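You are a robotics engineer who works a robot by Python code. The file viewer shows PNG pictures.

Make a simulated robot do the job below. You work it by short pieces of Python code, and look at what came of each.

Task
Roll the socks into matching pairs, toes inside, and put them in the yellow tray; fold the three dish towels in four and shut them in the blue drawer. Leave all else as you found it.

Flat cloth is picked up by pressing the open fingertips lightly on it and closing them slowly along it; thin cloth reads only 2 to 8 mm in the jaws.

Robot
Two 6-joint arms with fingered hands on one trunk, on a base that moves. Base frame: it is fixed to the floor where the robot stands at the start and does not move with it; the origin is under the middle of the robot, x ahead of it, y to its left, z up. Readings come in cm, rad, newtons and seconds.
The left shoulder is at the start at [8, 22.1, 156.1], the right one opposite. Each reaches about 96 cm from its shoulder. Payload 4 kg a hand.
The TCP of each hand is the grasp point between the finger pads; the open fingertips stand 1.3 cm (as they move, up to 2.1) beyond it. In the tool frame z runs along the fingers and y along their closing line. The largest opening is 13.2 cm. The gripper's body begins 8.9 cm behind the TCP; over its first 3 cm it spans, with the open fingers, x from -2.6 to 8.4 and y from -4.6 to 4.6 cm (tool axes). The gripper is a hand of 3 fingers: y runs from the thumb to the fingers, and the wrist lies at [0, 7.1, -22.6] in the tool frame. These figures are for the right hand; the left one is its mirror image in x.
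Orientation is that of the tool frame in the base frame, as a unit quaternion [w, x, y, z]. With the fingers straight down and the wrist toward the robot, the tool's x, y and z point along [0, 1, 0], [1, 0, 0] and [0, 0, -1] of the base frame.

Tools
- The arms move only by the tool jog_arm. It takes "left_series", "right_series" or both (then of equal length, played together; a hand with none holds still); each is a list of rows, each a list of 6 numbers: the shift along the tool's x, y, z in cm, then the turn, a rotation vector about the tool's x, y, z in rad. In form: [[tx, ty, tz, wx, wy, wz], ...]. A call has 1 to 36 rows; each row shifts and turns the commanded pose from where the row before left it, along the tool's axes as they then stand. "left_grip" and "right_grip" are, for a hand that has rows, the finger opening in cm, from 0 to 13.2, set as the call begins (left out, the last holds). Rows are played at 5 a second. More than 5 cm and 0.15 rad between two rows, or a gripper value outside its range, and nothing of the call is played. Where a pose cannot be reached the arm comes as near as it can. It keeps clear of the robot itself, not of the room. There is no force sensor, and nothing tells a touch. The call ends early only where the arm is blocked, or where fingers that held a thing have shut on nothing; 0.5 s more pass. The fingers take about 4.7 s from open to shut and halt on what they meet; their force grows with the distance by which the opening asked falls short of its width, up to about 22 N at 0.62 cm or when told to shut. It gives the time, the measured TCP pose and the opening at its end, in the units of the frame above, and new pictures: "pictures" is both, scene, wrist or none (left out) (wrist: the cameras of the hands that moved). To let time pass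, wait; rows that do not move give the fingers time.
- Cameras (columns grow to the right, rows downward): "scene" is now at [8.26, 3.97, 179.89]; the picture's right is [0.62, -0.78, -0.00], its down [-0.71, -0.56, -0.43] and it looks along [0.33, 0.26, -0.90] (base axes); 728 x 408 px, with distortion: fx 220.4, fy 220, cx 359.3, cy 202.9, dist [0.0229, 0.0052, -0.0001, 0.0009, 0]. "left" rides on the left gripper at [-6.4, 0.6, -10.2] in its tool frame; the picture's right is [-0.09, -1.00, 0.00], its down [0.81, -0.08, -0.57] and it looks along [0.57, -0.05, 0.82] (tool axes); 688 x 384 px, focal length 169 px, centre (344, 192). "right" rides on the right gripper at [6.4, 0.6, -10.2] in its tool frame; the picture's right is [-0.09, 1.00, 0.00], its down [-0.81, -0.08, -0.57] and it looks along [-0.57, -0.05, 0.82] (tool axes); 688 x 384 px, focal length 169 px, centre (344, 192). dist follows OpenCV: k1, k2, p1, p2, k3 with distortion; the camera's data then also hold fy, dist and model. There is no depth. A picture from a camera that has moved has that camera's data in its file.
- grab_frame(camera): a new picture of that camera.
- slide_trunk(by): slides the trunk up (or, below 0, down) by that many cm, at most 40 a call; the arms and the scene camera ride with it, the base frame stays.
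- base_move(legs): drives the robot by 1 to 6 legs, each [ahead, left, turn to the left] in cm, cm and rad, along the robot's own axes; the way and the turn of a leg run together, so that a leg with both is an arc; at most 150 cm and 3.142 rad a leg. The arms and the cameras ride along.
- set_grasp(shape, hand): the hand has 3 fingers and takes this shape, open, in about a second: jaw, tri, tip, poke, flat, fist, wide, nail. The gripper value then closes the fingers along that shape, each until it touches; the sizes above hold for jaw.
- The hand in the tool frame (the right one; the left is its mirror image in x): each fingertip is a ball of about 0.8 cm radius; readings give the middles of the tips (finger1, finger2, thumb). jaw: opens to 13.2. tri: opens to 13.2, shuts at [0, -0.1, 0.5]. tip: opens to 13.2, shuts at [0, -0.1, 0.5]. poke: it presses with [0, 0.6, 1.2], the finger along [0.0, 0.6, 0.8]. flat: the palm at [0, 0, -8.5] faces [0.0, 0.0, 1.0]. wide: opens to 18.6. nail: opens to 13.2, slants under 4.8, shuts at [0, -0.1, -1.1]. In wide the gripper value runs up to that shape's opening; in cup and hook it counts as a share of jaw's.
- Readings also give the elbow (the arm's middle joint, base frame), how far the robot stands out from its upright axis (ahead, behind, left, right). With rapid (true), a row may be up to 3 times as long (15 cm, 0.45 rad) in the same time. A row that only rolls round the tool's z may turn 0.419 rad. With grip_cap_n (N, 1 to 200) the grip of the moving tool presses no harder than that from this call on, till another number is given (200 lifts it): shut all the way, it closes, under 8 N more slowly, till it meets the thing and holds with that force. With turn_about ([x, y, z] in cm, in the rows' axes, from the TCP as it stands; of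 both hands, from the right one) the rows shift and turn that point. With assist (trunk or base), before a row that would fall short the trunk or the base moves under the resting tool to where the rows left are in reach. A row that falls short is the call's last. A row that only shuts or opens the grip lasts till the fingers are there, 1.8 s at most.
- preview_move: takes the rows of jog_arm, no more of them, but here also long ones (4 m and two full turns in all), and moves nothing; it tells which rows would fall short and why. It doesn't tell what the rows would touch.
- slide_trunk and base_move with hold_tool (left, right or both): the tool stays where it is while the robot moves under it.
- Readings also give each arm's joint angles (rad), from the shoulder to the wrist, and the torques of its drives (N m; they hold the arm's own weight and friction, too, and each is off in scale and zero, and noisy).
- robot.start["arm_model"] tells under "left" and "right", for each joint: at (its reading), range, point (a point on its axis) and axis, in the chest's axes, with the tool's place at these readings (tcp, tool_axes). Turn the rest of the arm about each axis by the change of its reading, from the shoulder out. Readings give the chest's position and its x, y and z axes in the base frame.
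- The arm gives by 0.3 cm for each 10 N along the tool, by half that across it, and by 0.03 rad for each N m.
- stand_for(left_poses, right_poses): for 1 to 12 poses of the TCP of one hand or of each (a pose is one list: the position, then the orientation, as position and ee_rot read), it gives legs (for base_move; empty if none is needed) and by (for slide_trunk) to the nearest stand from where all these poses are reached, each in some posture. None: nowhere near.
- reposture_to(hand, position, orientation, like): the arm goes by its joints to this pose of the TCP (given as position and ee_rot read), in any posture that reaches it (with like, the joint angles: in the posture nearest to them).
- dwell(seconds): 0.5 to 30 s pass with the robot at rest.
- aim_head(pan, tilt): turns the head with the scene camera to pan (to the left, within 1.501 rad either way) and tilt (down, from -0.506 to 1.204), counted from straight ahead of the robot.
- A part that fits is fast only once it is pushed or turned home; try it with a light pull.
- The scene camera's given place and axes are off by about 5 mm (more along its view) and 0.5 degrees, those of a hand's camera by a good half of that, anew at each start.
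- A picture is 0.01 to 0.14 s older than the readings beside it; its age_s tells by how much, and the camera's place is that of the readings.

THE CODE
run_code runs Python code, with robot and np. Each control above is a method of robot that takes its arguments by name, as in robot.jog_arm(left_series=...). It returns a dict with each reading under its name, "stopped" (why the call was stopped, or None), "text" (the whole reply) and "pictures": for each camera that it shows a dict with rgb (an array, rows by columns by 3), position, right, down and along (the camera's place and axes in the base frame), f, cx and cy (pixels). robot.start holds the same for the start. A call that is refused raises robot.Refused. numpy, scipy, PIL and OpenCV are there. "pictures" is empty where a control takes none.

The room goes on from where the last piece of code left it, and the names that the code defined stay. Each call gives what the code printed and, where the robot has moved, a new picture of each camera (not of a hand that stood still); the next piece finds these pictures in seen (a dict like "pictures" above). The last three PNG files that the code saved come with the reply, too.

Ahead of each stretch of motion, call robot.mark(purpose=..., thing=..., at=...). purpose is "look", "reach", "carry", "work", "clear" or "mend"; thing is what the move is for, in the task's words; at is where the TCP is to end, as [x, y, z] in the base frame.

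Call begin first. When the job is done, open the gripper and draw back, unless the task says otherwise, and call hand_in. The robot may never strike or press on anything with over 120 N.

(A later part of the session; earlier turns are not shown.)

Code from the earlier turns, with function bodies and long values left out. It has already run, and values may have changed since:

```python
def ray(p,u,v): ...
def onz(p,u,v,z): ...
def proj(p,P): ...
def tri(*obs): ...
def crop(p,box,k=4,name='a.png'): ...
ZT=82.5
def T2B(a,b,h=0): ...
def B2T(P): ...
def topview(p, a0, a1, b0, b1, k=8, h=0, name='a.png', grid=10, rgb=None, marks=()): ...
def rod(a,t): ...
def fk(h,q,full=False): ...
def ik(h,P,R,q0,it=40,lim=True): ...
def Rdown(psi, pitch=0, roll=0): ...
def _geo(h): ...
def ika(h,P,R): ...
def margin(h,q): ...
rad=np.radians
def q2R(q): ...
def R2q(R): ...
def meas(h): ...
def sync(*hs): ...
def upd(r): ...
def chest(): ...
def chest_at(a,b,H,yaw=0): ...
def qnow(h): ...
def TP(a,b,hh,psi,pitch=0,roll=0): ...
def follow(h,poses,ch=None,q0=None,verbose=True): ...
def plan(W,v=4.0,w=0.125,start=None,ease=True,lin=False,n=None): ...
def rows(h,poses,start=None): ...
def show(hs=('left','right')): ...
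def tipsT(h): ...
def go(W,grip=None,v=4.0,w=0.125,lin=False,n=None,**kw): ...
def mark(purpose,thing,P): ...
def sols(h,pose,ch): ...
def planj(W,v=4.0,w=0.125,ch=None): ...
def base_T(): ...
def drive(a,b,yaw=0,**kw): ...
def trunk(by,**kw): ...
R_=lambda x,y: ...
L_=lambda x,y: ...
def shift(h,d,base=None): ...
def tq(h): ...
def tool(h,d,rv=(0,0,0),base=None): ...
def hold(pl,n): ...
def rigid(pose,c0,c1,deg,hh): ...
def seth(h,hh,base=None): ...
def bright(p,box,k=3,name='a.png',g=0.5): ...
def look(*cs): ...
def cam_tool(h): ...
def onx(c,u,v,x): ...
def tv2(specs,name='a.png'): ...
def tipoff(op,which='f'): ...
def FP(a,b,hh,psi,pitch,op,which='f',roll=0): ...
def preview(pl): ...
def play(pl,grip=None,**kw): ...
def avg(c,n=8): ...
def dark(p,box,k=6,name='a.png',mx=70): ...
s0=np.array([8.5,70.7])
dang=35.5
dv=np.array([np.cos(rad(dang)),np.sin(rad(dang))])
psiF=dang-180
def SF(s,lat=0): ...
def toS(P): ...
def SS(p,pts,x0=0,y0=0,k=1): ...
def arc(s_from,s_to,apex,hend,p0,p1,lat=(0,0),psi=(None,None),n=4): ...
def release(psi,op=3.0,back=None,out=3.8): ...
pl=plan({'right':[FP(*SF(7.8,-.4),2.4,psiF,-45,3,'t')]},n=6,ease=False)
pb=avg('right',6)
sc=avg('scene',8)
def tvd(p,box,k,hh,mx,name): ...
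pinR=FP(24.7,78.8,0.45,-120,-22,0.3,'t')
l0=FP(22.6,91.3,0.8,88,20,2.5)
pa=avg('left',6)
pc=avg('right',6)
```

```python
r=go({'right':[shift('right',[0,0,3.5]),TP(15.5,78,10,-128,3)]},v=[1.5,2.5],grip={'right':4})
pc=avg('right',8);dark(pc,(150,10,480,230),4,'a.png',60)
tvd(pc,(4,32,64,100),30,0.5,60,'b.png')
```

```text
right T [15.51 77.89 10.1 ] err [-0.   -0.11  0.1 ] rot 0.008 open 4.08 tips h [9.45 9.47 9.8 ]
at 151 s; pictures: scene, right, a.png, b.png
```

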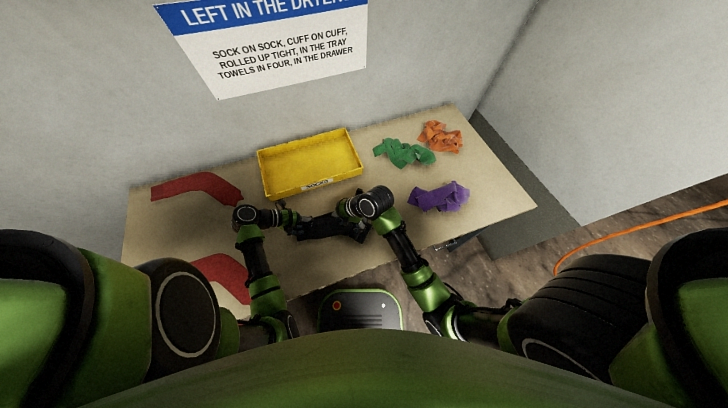

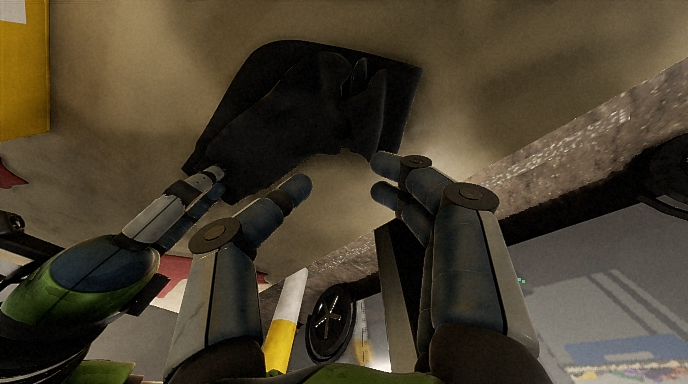

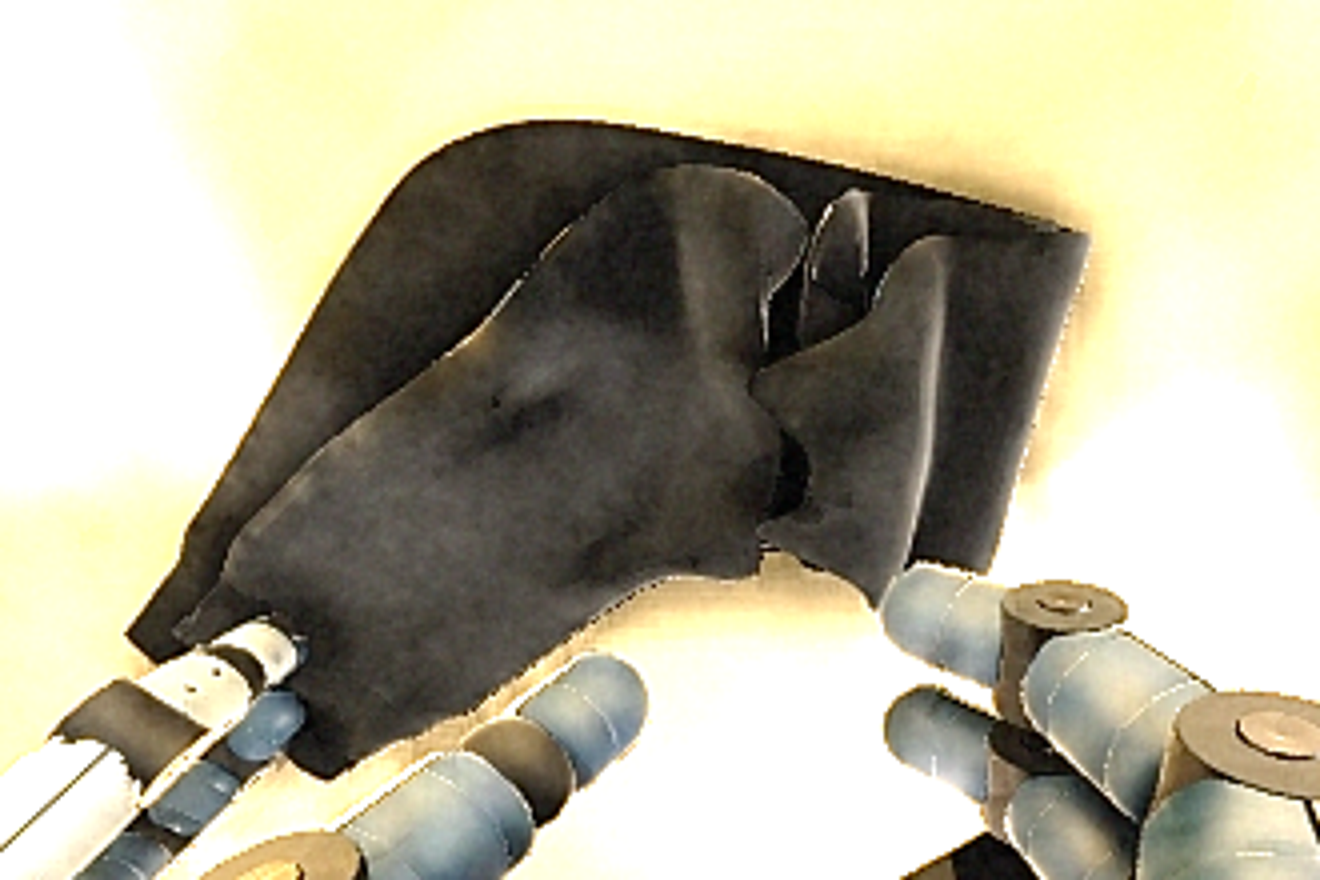

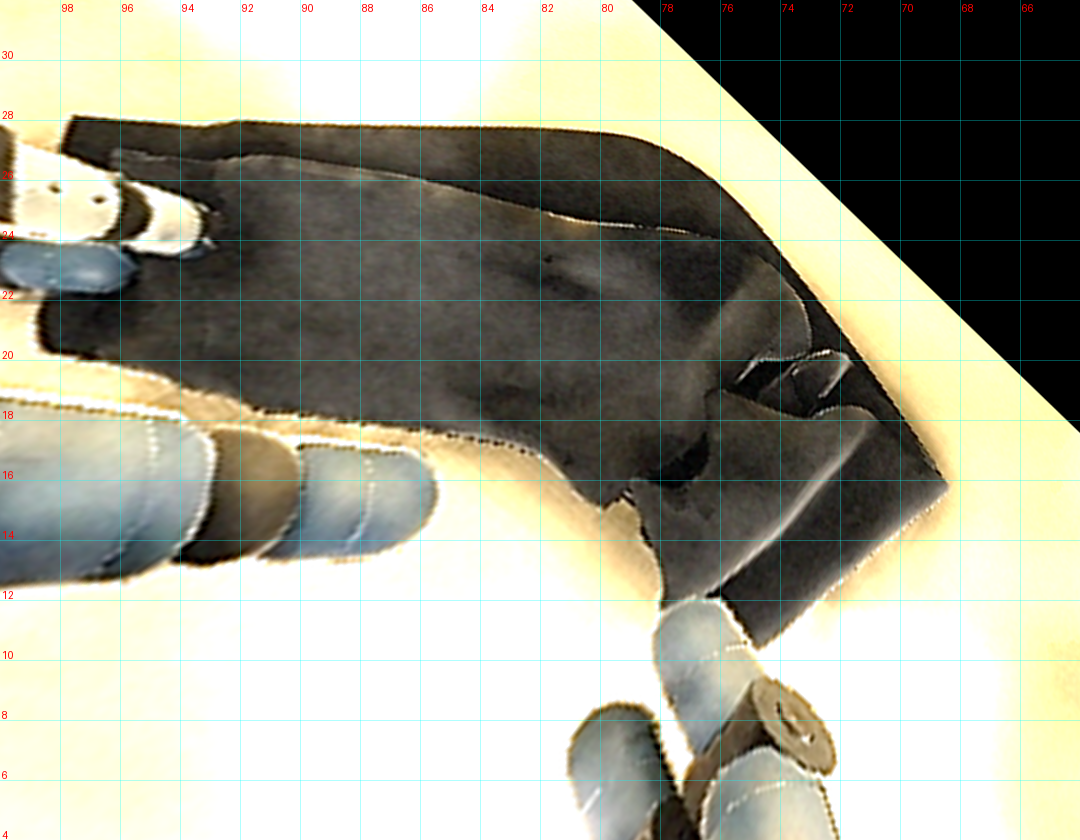

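```python
mark('mend','black socks',T2B(5,81,1.2))
p=TP(23.3,81.5,1.25,-128,0)
go({'right':[shift('right',[0,0,3],p),p],'left':[shift('left',[0,0,-0.1])]*2},v=[2.5,0.8],grip={'right':1.5})
print(tq('left'),tq('right'))
a,b,yw=base_T();drive(a-15,b-1,yw);show();print(tq('left'),tq('right'))
pc=avg('right',4);dark(pc,(200,60,560,300),3,'a.png',60)
sc=avg('scene',8);tv2([(sc,(-14,22,62,106),20,0.5,.55)],'b.png')
```

```text
right T [23.24 81.38  1.43] err [-0.08 -0.11  0.18] rot 0.005 open 1.48 tips h [0.87 0.94 0.97]
left T [23.49 93.82  1.85] err [ 0.04 -0.06 -0.01] rot 0.006 open 2.52 tips h [0.69 0.72 2.21]
[ 0.19  5.89  6.24  0.77 -0.04  0.04] [-0.93 10.75  6.21  0.3   0.59 -0.12]
base [-37.37  86.04  -0.35]
left T [ 8.43 92.78  1.86] err [0. 0. 0.] rot 0.000 open 2.47 tips h [0.71 0.73 2.22]
right T [ 8.19 80.36  1.36] err [0. 0. 0.] rot 0.000 open 1.59 tips h [0.8  0.85 0.9 ]
[ 0.35  5.17  6.48  0.7  -0.04  0.05] [-1.32 10.35  6.52  0.16  0.48 -0.02]
at 160 s; pictures: scene, right, left, a.png, b.png
```

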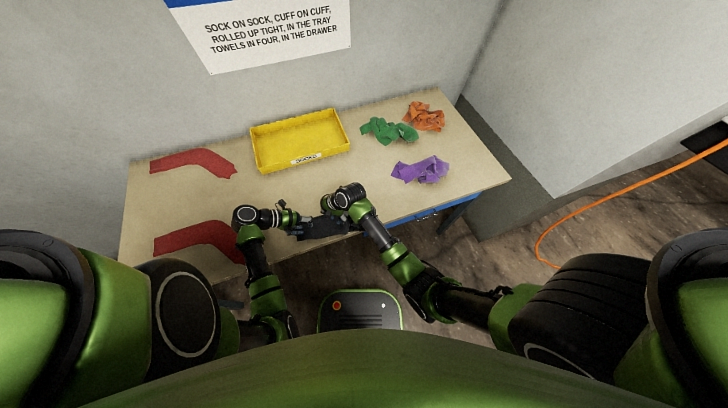

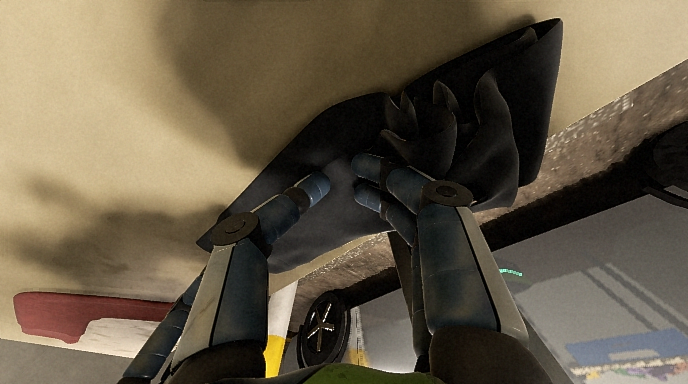

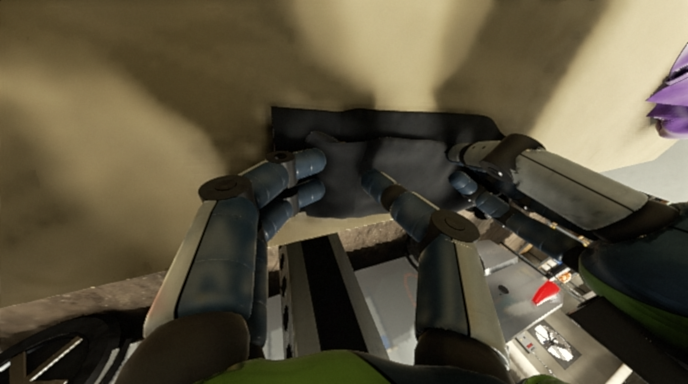

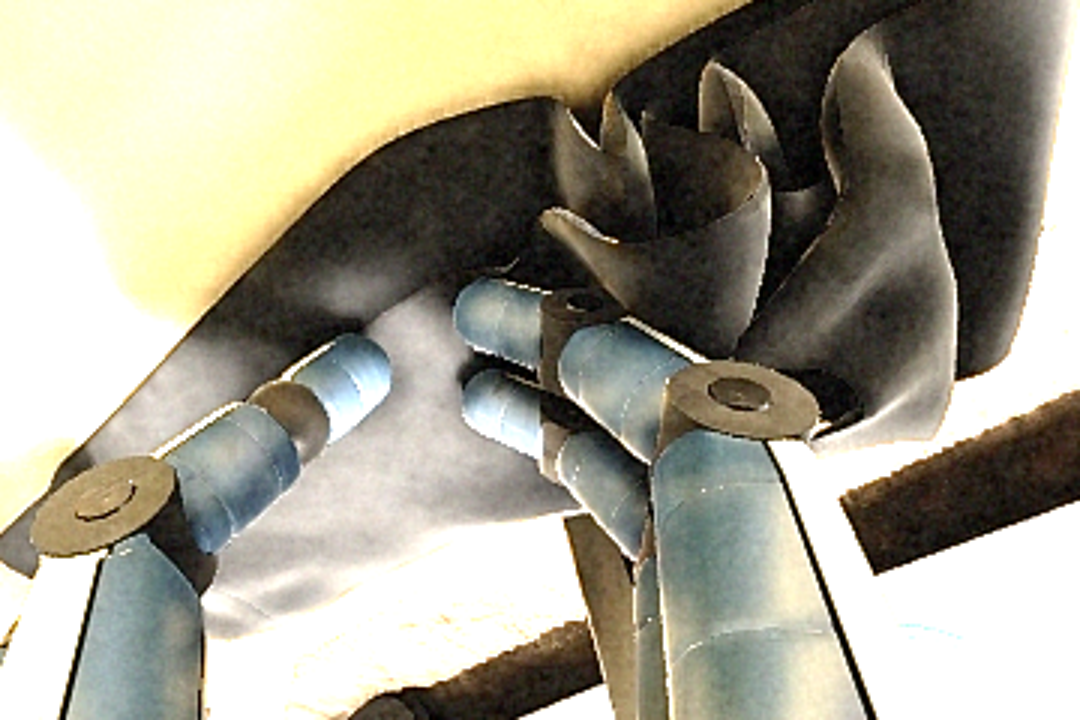

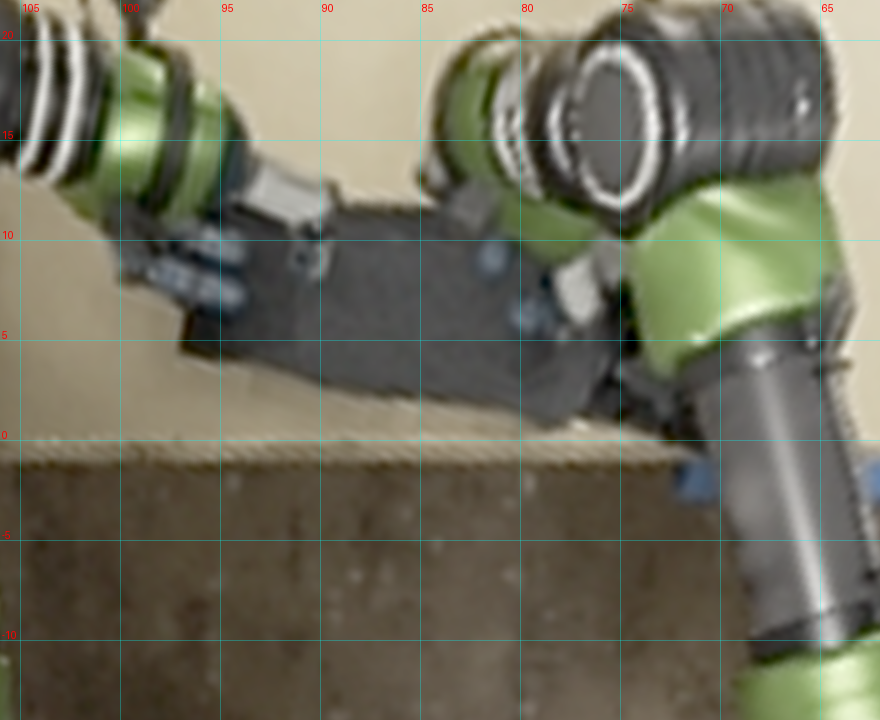

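```python
pc=avg('right',4)
def BB(p,pts,x0=0,y0=0,k=1):
    for nm,u,v,hh in pts:print(nm,hh,B2T(onz(p,x0+u/k,y0+v/k,ZT+hh))[:2])
BB(pc,[('Rfar',561,19,.3),('Rmid',548,120,.3),('Rnear',535,180,.3),('edge',570,122,-.35),('edge',686,62,-.35)])
mark('mend','black socks',T2B(1,70,2))
r=go({'right':[shift('right',[0,0,4]),TP(1,72,9,-135,12)]},v=[1.5,2.5],grip={'right':4})
pc=avg('right',8);dark(pc,(180,20,510,240),4,'a.png',60)
tvd(pc,(-8,20,60,96),30,0.3,60,'b.png')
```

```text
Rfar 0.3 [ 7.38 67.08]
Rmid 0.3 [ 2.39 68.33]
Rnear 0.3 [-2.19 69.86]
edge -0.35 [ 0.62 66.85]
edge -0.35 [ 0.17 61.76]
right T [ 1.04 72.02  9.06] err [0.05 0.02 0.06] rot 0.006 open 4.0 tips h [7.98 7.96 9.23]
at 162 s; pictures: scene, right, a.png, b.png
```

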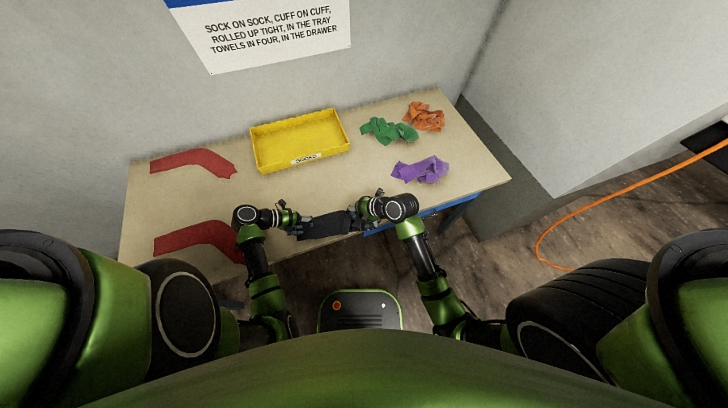

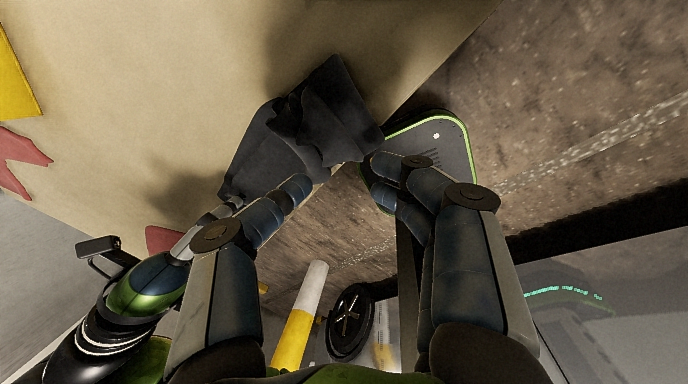

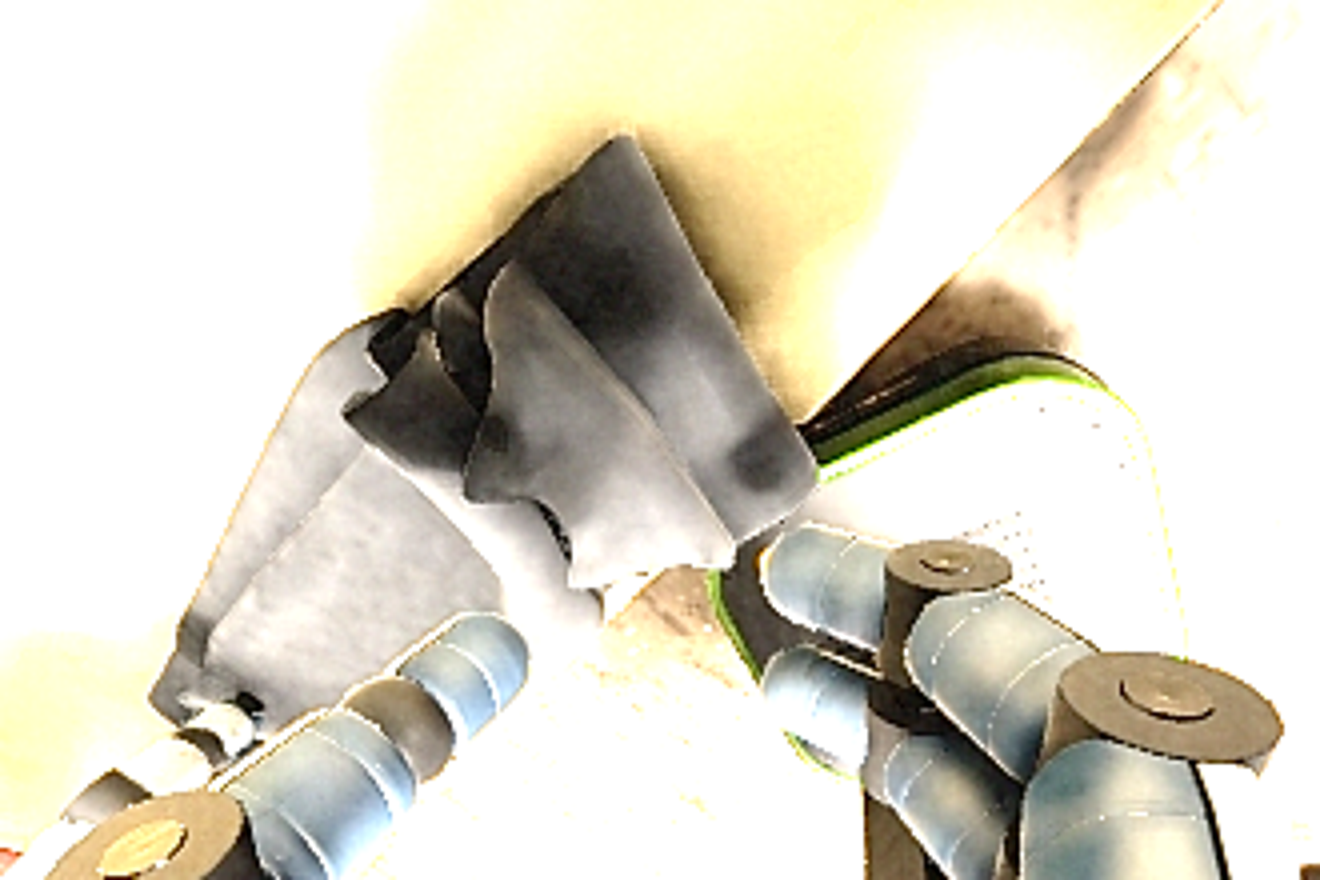

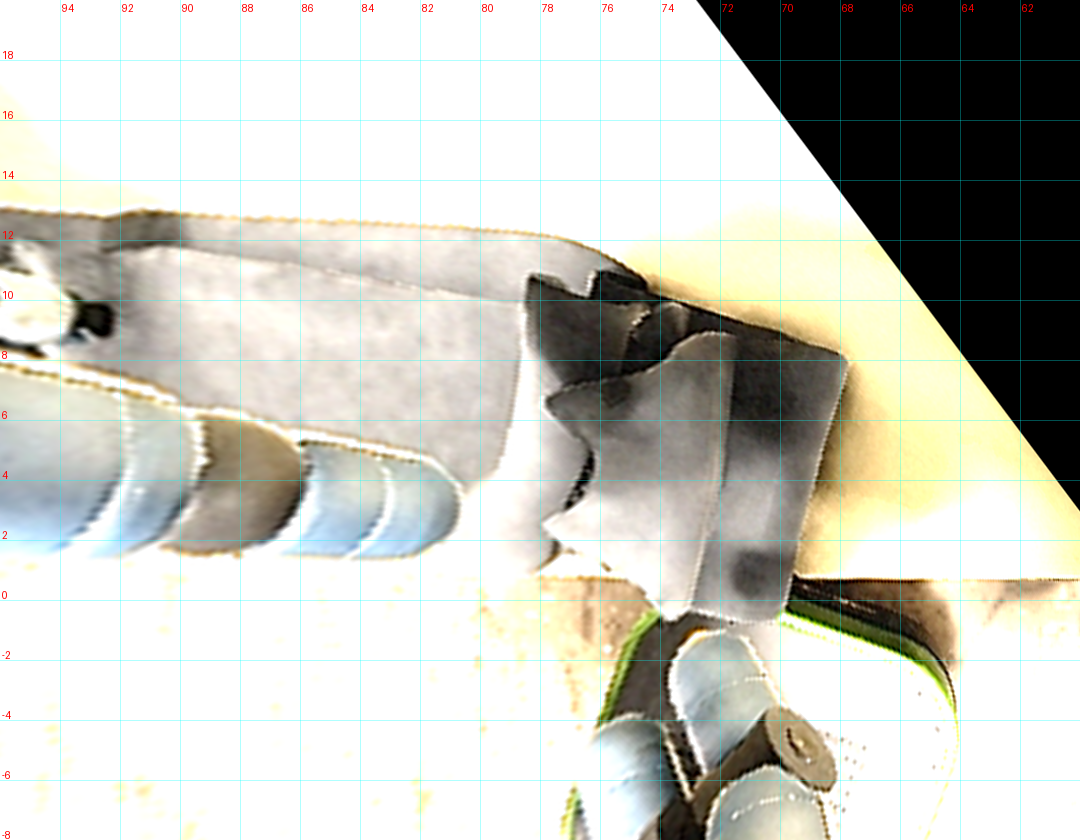

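```python
mark('mend','black socks',T2B(27,83,1.2))
p=TP(8.6,82.2,1.25,-110,0)
go({'right':[shift('right',[-2,-2,4.5],p),shift('right',[0,0,2],p),p]},v=[2.5,2,0.8],grip={'right':1.2})
print(tq('left'),tq('right'))
a,b,yw=base_T();drive(a+18,b+3,yw);show();print(tq('left'),tq('right'))
r=go({'right':[shift('right',[0,0,3.5]),TP(17,77,9.5,-135,8)]},v=[1.5,2.5],grip={'right':3})
pc=avg('right',8);dark(pc,(180,20,510,240),4,'a.png',60)
tvd(pc,(8,36,62,98),30,0.3,60,'b.png')
```

```text
right T [ 8.58 82.21  1.34] err [-0.02  0.01  0.09] rot 0.004 open 1.22 tips h [0.86 0.86 0.99]
[ 0.47  5.96  5.68  0.67 -0.04  0.08] [-0.79 11.3   6.11  0.28  0.49 -0.11]
base [-19.56  89.72  -0.35]
left T [26.35 95.75  1.87] err [0. 0. 0.] rot 0.000 open 2.52 tips h [0.68 0.75 2.23]
right T [26.54 85.22  1.31] err [0. 0. 0.] rot 0.000 open 0.99 tips h [0.82 0.77 0.95]
[-0.04  6.1   6.02  0.73  0.01  0.1 ] [-0.7  12.8   6.22  0.46  0.46 -0.11]
right T [17.05 76.99  9.52] err [ 0.05 -0.02  0.02] rot 0.004 open 2.94 tips h [8.68 8.72 9.48]
at 169 s; pictures: scene, right, left, a.png, b.png
```

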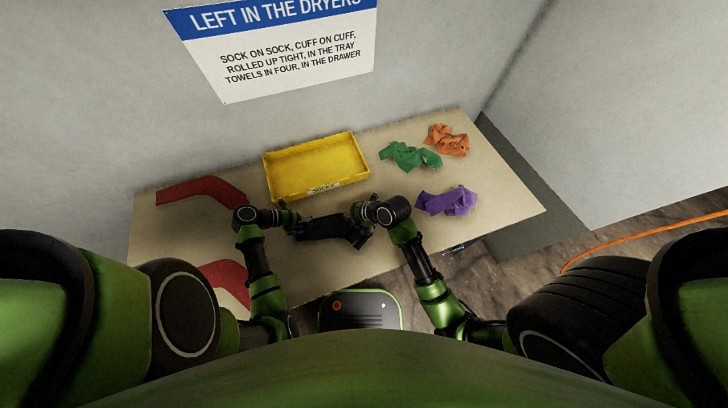

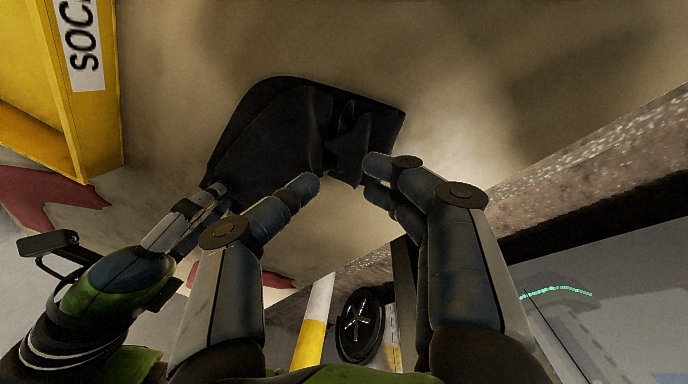

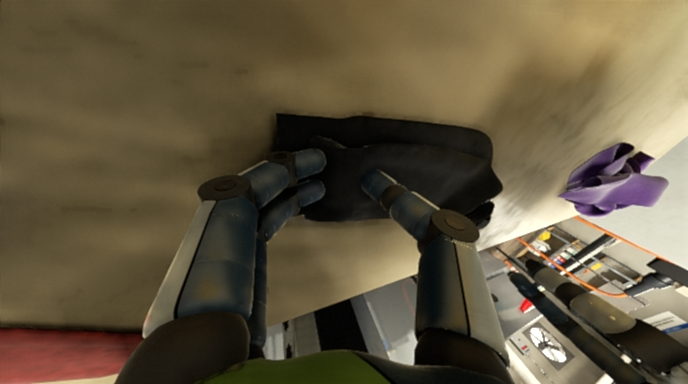

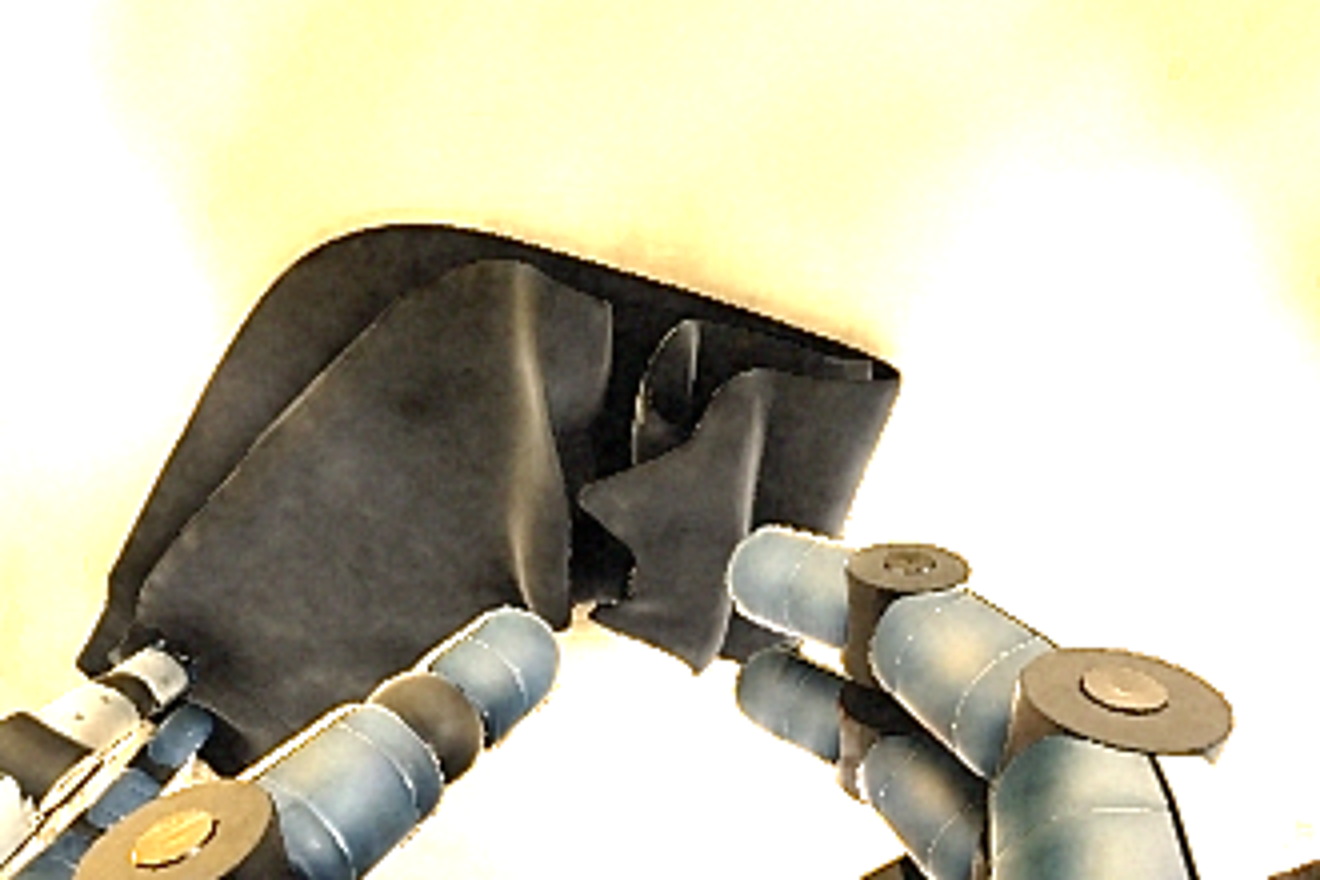

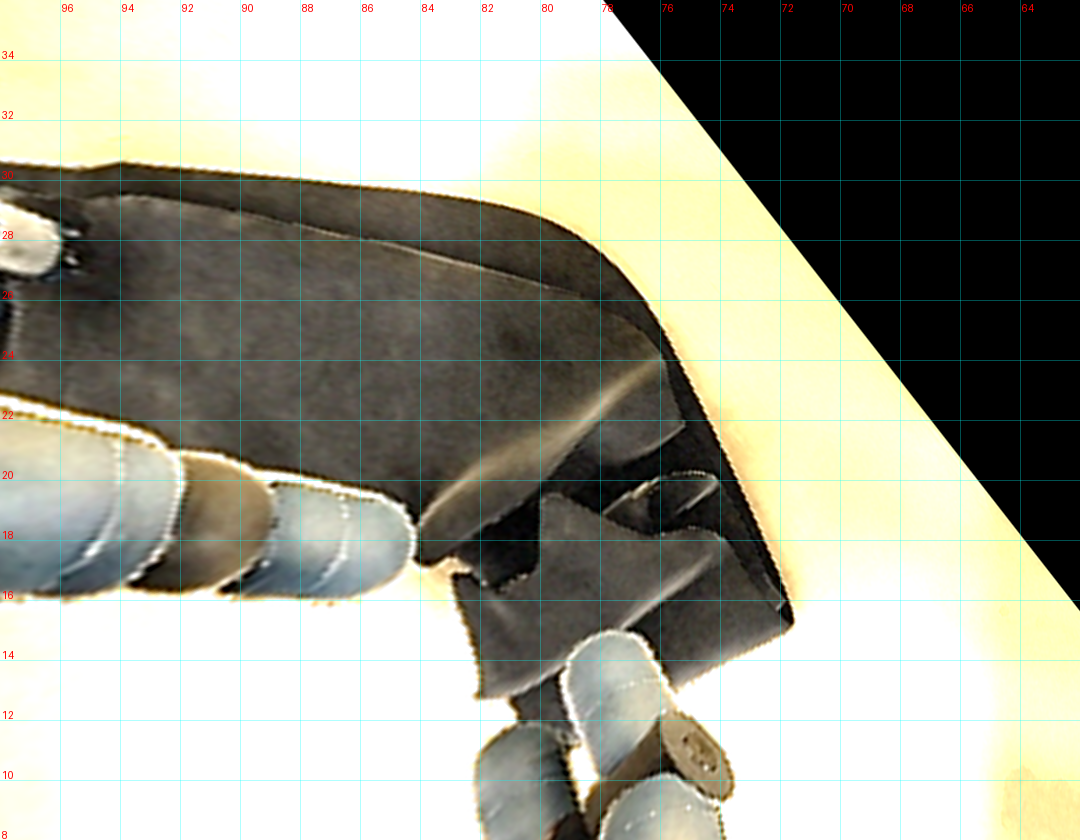

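```python
def setS(p,ang):
    global s0,dang,dv,psiF
    s0=np.array(p,float);dang=ang;dv=np.array([np.cos(rad(dang)),np.sin(rad(dang))]);psiF=dang-180
setS((13.2,75.4),28)
SS(pc,[('Z',765,400,2.3),('Z',720,640,2.3),('tip',580,495,2),('notch',635,575,2),('tip2',590,612,2),('hook',640,420,1.5),('pleat',570,520,1.5),('pleat',608,370,1.2)],180,20,4)
p=FP(*SF(6.6,0.8),1.85,psiF+4,0,3.0,'t')
print(preview({'right':[p]}))
r=go({'right':[shift('right',[0,0,2.5],p)]},v=1.5)
pd=avg('right',8);dark(pd,(240,60,460,240),5,'a.png',60)
```

```text
Z 2.3 [ 3.13 -3.37]
Z 2.3 [2.44 3.39]
tip 2 [7.23 0.19]
notch 2 [5.33 2.14]
tip2 2 [6.43 3.73]
hook 1.5 [ 6.05 -1.98]
pleat 1.5 [7.51 1.21]
pleat 1.2 [ 7.11 -2.9 ]
True
right T [16.64 77.92  4.81] err [-0.   -0.03  0.03] rot 0.003 open 2.94 tips h [4.26 4.33 4.43]
at 171 s; pictures: scene, right, a.png
```

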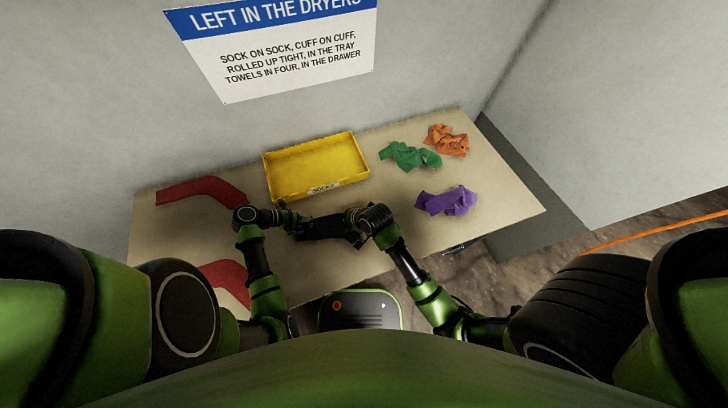

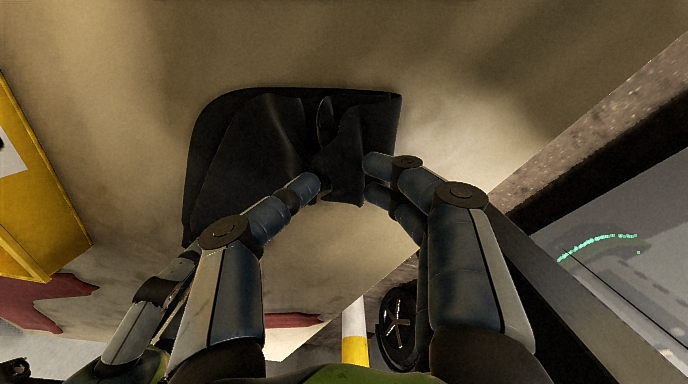

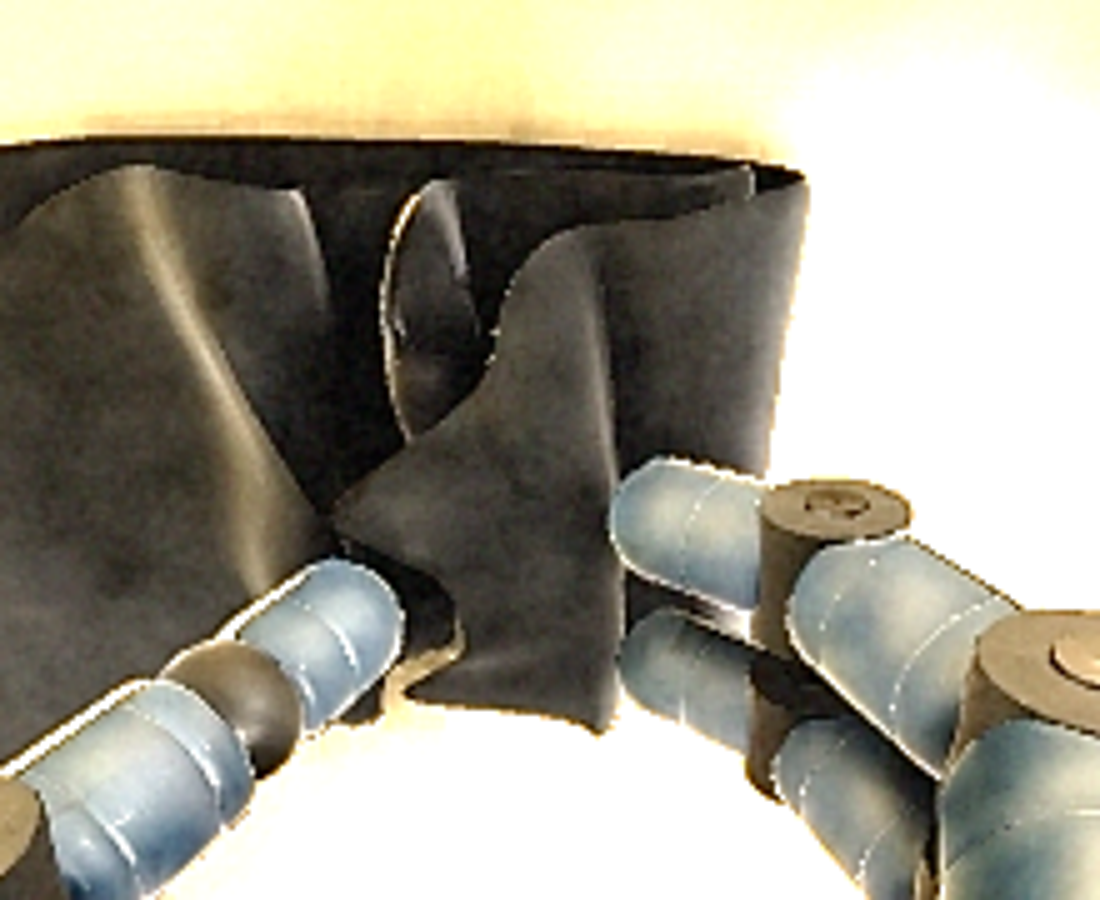

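```python
def TT(pairs,A,Bq):
    for nm,a,b in pairs:
        X,e=tri((A[0],A[1]+a[0]/A[3]-.5,A[2]+a[1]/A[3]-.5),(Bq[0],Bq[1]+b[0]/Bq[3]-.5,Bq[2]+b[1]/Bq[3]-.5));print(nm,toS(X),'h %.2f'%(X[2]-ZT),'e %.2f'%e[0])
TT([('tip',(580,495),(330,520)),('tip2',(590,612),(405,697)),('shoulder near',(697,672),(600,735)),('Rfar',(900,378),(806,178)),('hook far',(690,320),(440,180)),('pleat far',(610,303),(303,190)),('innerR',(870,360),(752,166)),('notch',(635,575),(462,620))],(pc,180,20,4),(pd,240,60,5))
```

```text
tip [ 6.86 -0.86] h 4.44 e 0.00
tip2 [6.15 2.15] h 4.50 e 0.02
shoulder near [2.98 3.79] h 3.56 e 0.01
Rfar [ 0.26 -4.5 ] h 1.72 e 0.03
hook far [ 5.3  -4.61] h 1.95 e 0.04
pleat far [ 7.35 -4.43] h 1.09 e 0.05
innerR [ 1.09 -4.7 ] h 1.92 e 0.01
notch [5.22 1.  ] h 4.10 e 0.03
at 171 s; pictures: none, as the robot has not moved
```

```python
p=FP(*SF(6.9,0.5),2.25,psiF+3,-3,3.4,'t')
go({'right':[p]},v=0.7,grip={'right':3.4},quiet=True)
pl=plan({'right':[FP(*SF(4.9,0.5),2.1,psiF+3,-10,0.2,'t')]},n=8,ease=False,lin=True)
r=play(hold(pl,3),grip={'right':0},grip_cap_n=9);print(tq('right'))
pd=avg('right',4);dark(pd,(240,60,460,240),5,'a.png',60)
r=go({'right':[FP(*SF(3.2,0.2),4.2,psiF+2,-15,0,'t')]},v=0.8)
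pd=avg('right',4);dark(pd,(240,60,460,240),5,'b.png',60)
```

```text
right T [16.56 77.65  2.7 ] err [ 0.03 -0.04  0.01] rot 0.003 open 0.0 tips h [2.18 2.11 2.01]
[-1.68  8.    7.16 -0.02  0.5  -0.03]
right T [15.33 76.63  4.84] err [ 0.03 -0.08 -0.  ] rot 0.003 open 0.0 tips h [4.39 4.32 4.09]
at 176 s; pictures: scene, right, a.png, b.png
```

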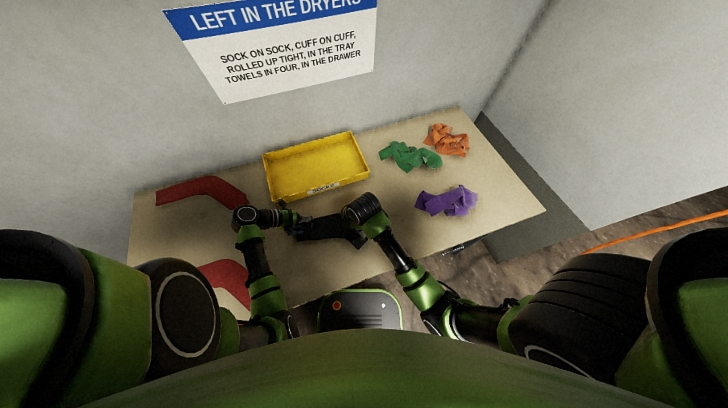

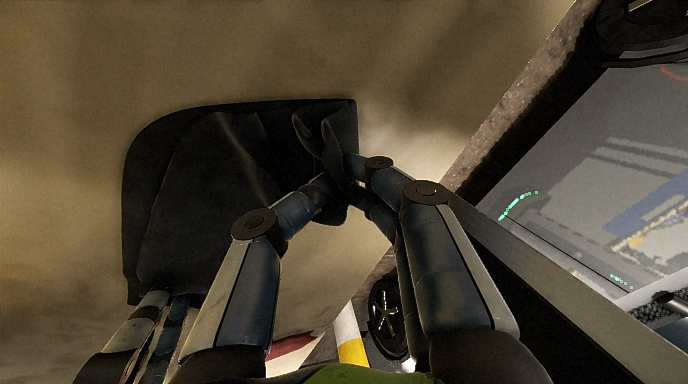

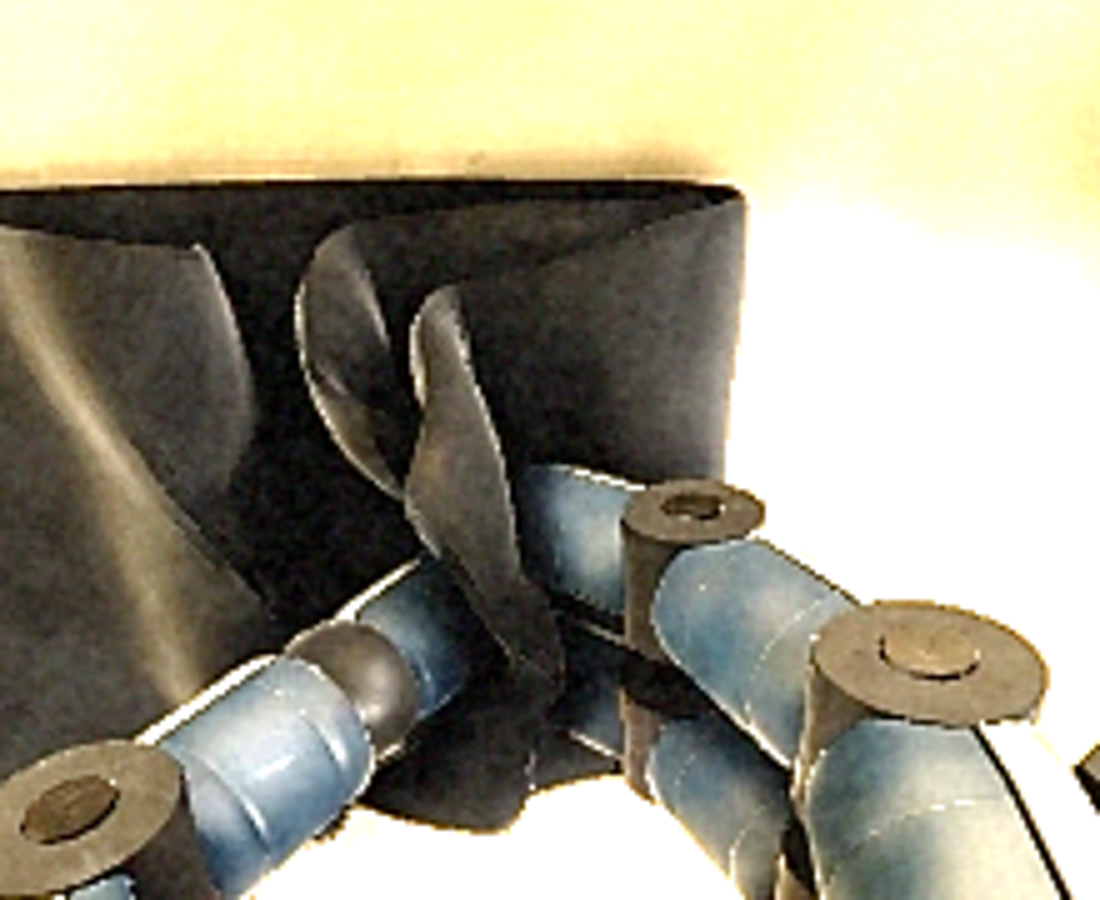

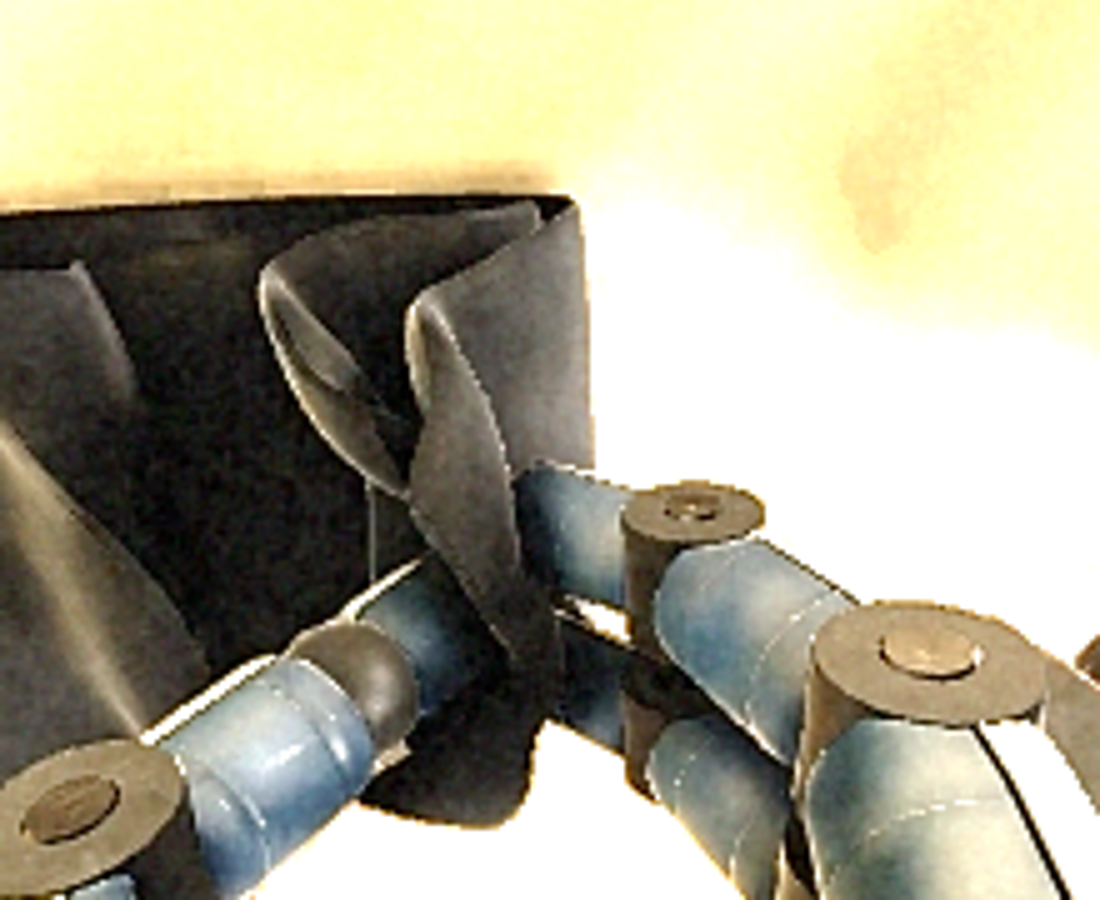

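```python
mark('work','black socks',T2B(*SF(0.3),2.8))
r=go({'right':[FP(*SF(0.6,-0.2),3.9,psiF+1,-35,0,'t'),FP(*SF(0.5,-0.5),2.1,psiF,-53,0,'t')]},v=0.9)
pd=avg('right',4);dark(pd,(240,60,460,240),5,'a.png',60)
SS(pd,[('x',345,100,1.)])
```

```text
right T [13.72 75.11  3.11] err [ 0.01 -0.    0.05] rot 0.001 open 0.0 tips h [3.3  3.26 2.26]
x 1.0 [-3.35 -5.26]
at 178 s; pictures: scene, right, a.png
```

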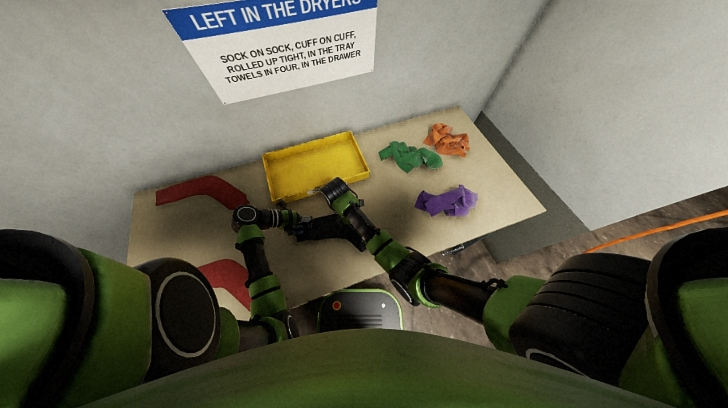

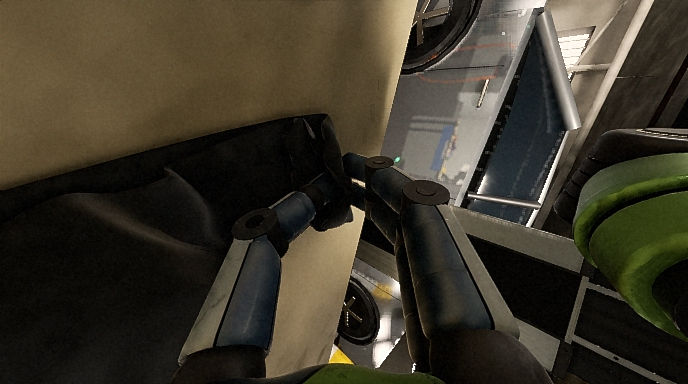

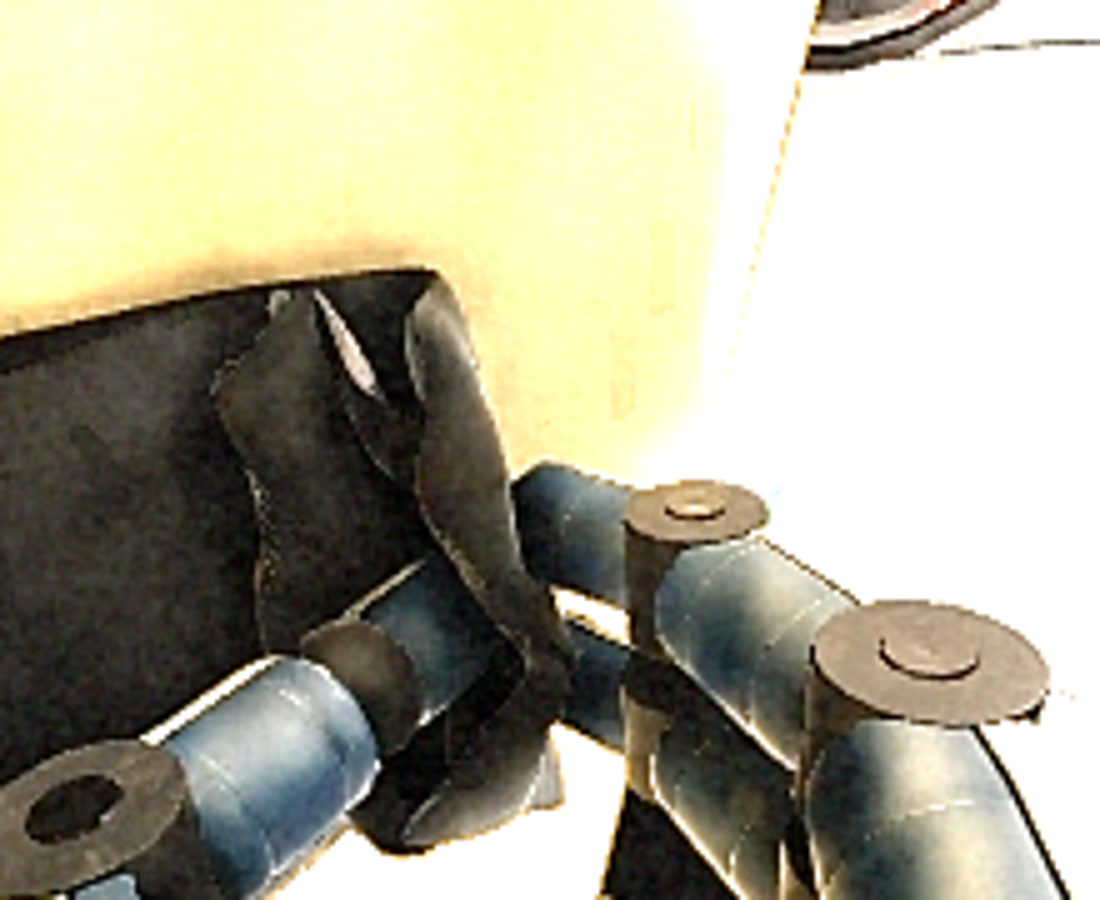

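```python
SS(pd,[('Rfar',435,270,1.),('Rfar',435,270,.3),('innerfront',215,385,1.2),('innerfront',260,600,1.2)],240,60,5)
go({'right':[FP(*SF(-0.5,-0.5),2.1,psiF,-53,0,'t')]},v=0.6,quiet=True)
pl=plan({'right':[FP(*SF(-0.1,-0.5),2.1,psiF,-53,2.5,'t')]},n=6,ease=False)
play(pl,grip={'right':3},quiet=True)
r=go({'right':[FP(*SF(4.6,-.5),2.6,psiF,-50,3,'t'),FP(*SF(6.5,-.5),6,psiF,-35,3,'t'),TP(*SF(-1,0.5),8.5,psiF,15)]},v=[1.2,1.5,2.2])
pc=avg('right',8);dark(pc,(240,60,460,240),5,'a.png',60)
```

```text
Rfar 1.0 [-1.18 -4.72]
Rfar 0.3 [-1.93 -4.55]
innerfront 1.2 [ 2.8  -4.36]
innerfront 1.2 [ 3.06 -1.73]
right T [12.06 75.32  8.47] err [-0.03 -0.05 -0.03] rot 0.003 open 3.02 tips h [7.37 7.34 8.65]
at 185 s; pictures: scene, right, a.png
```

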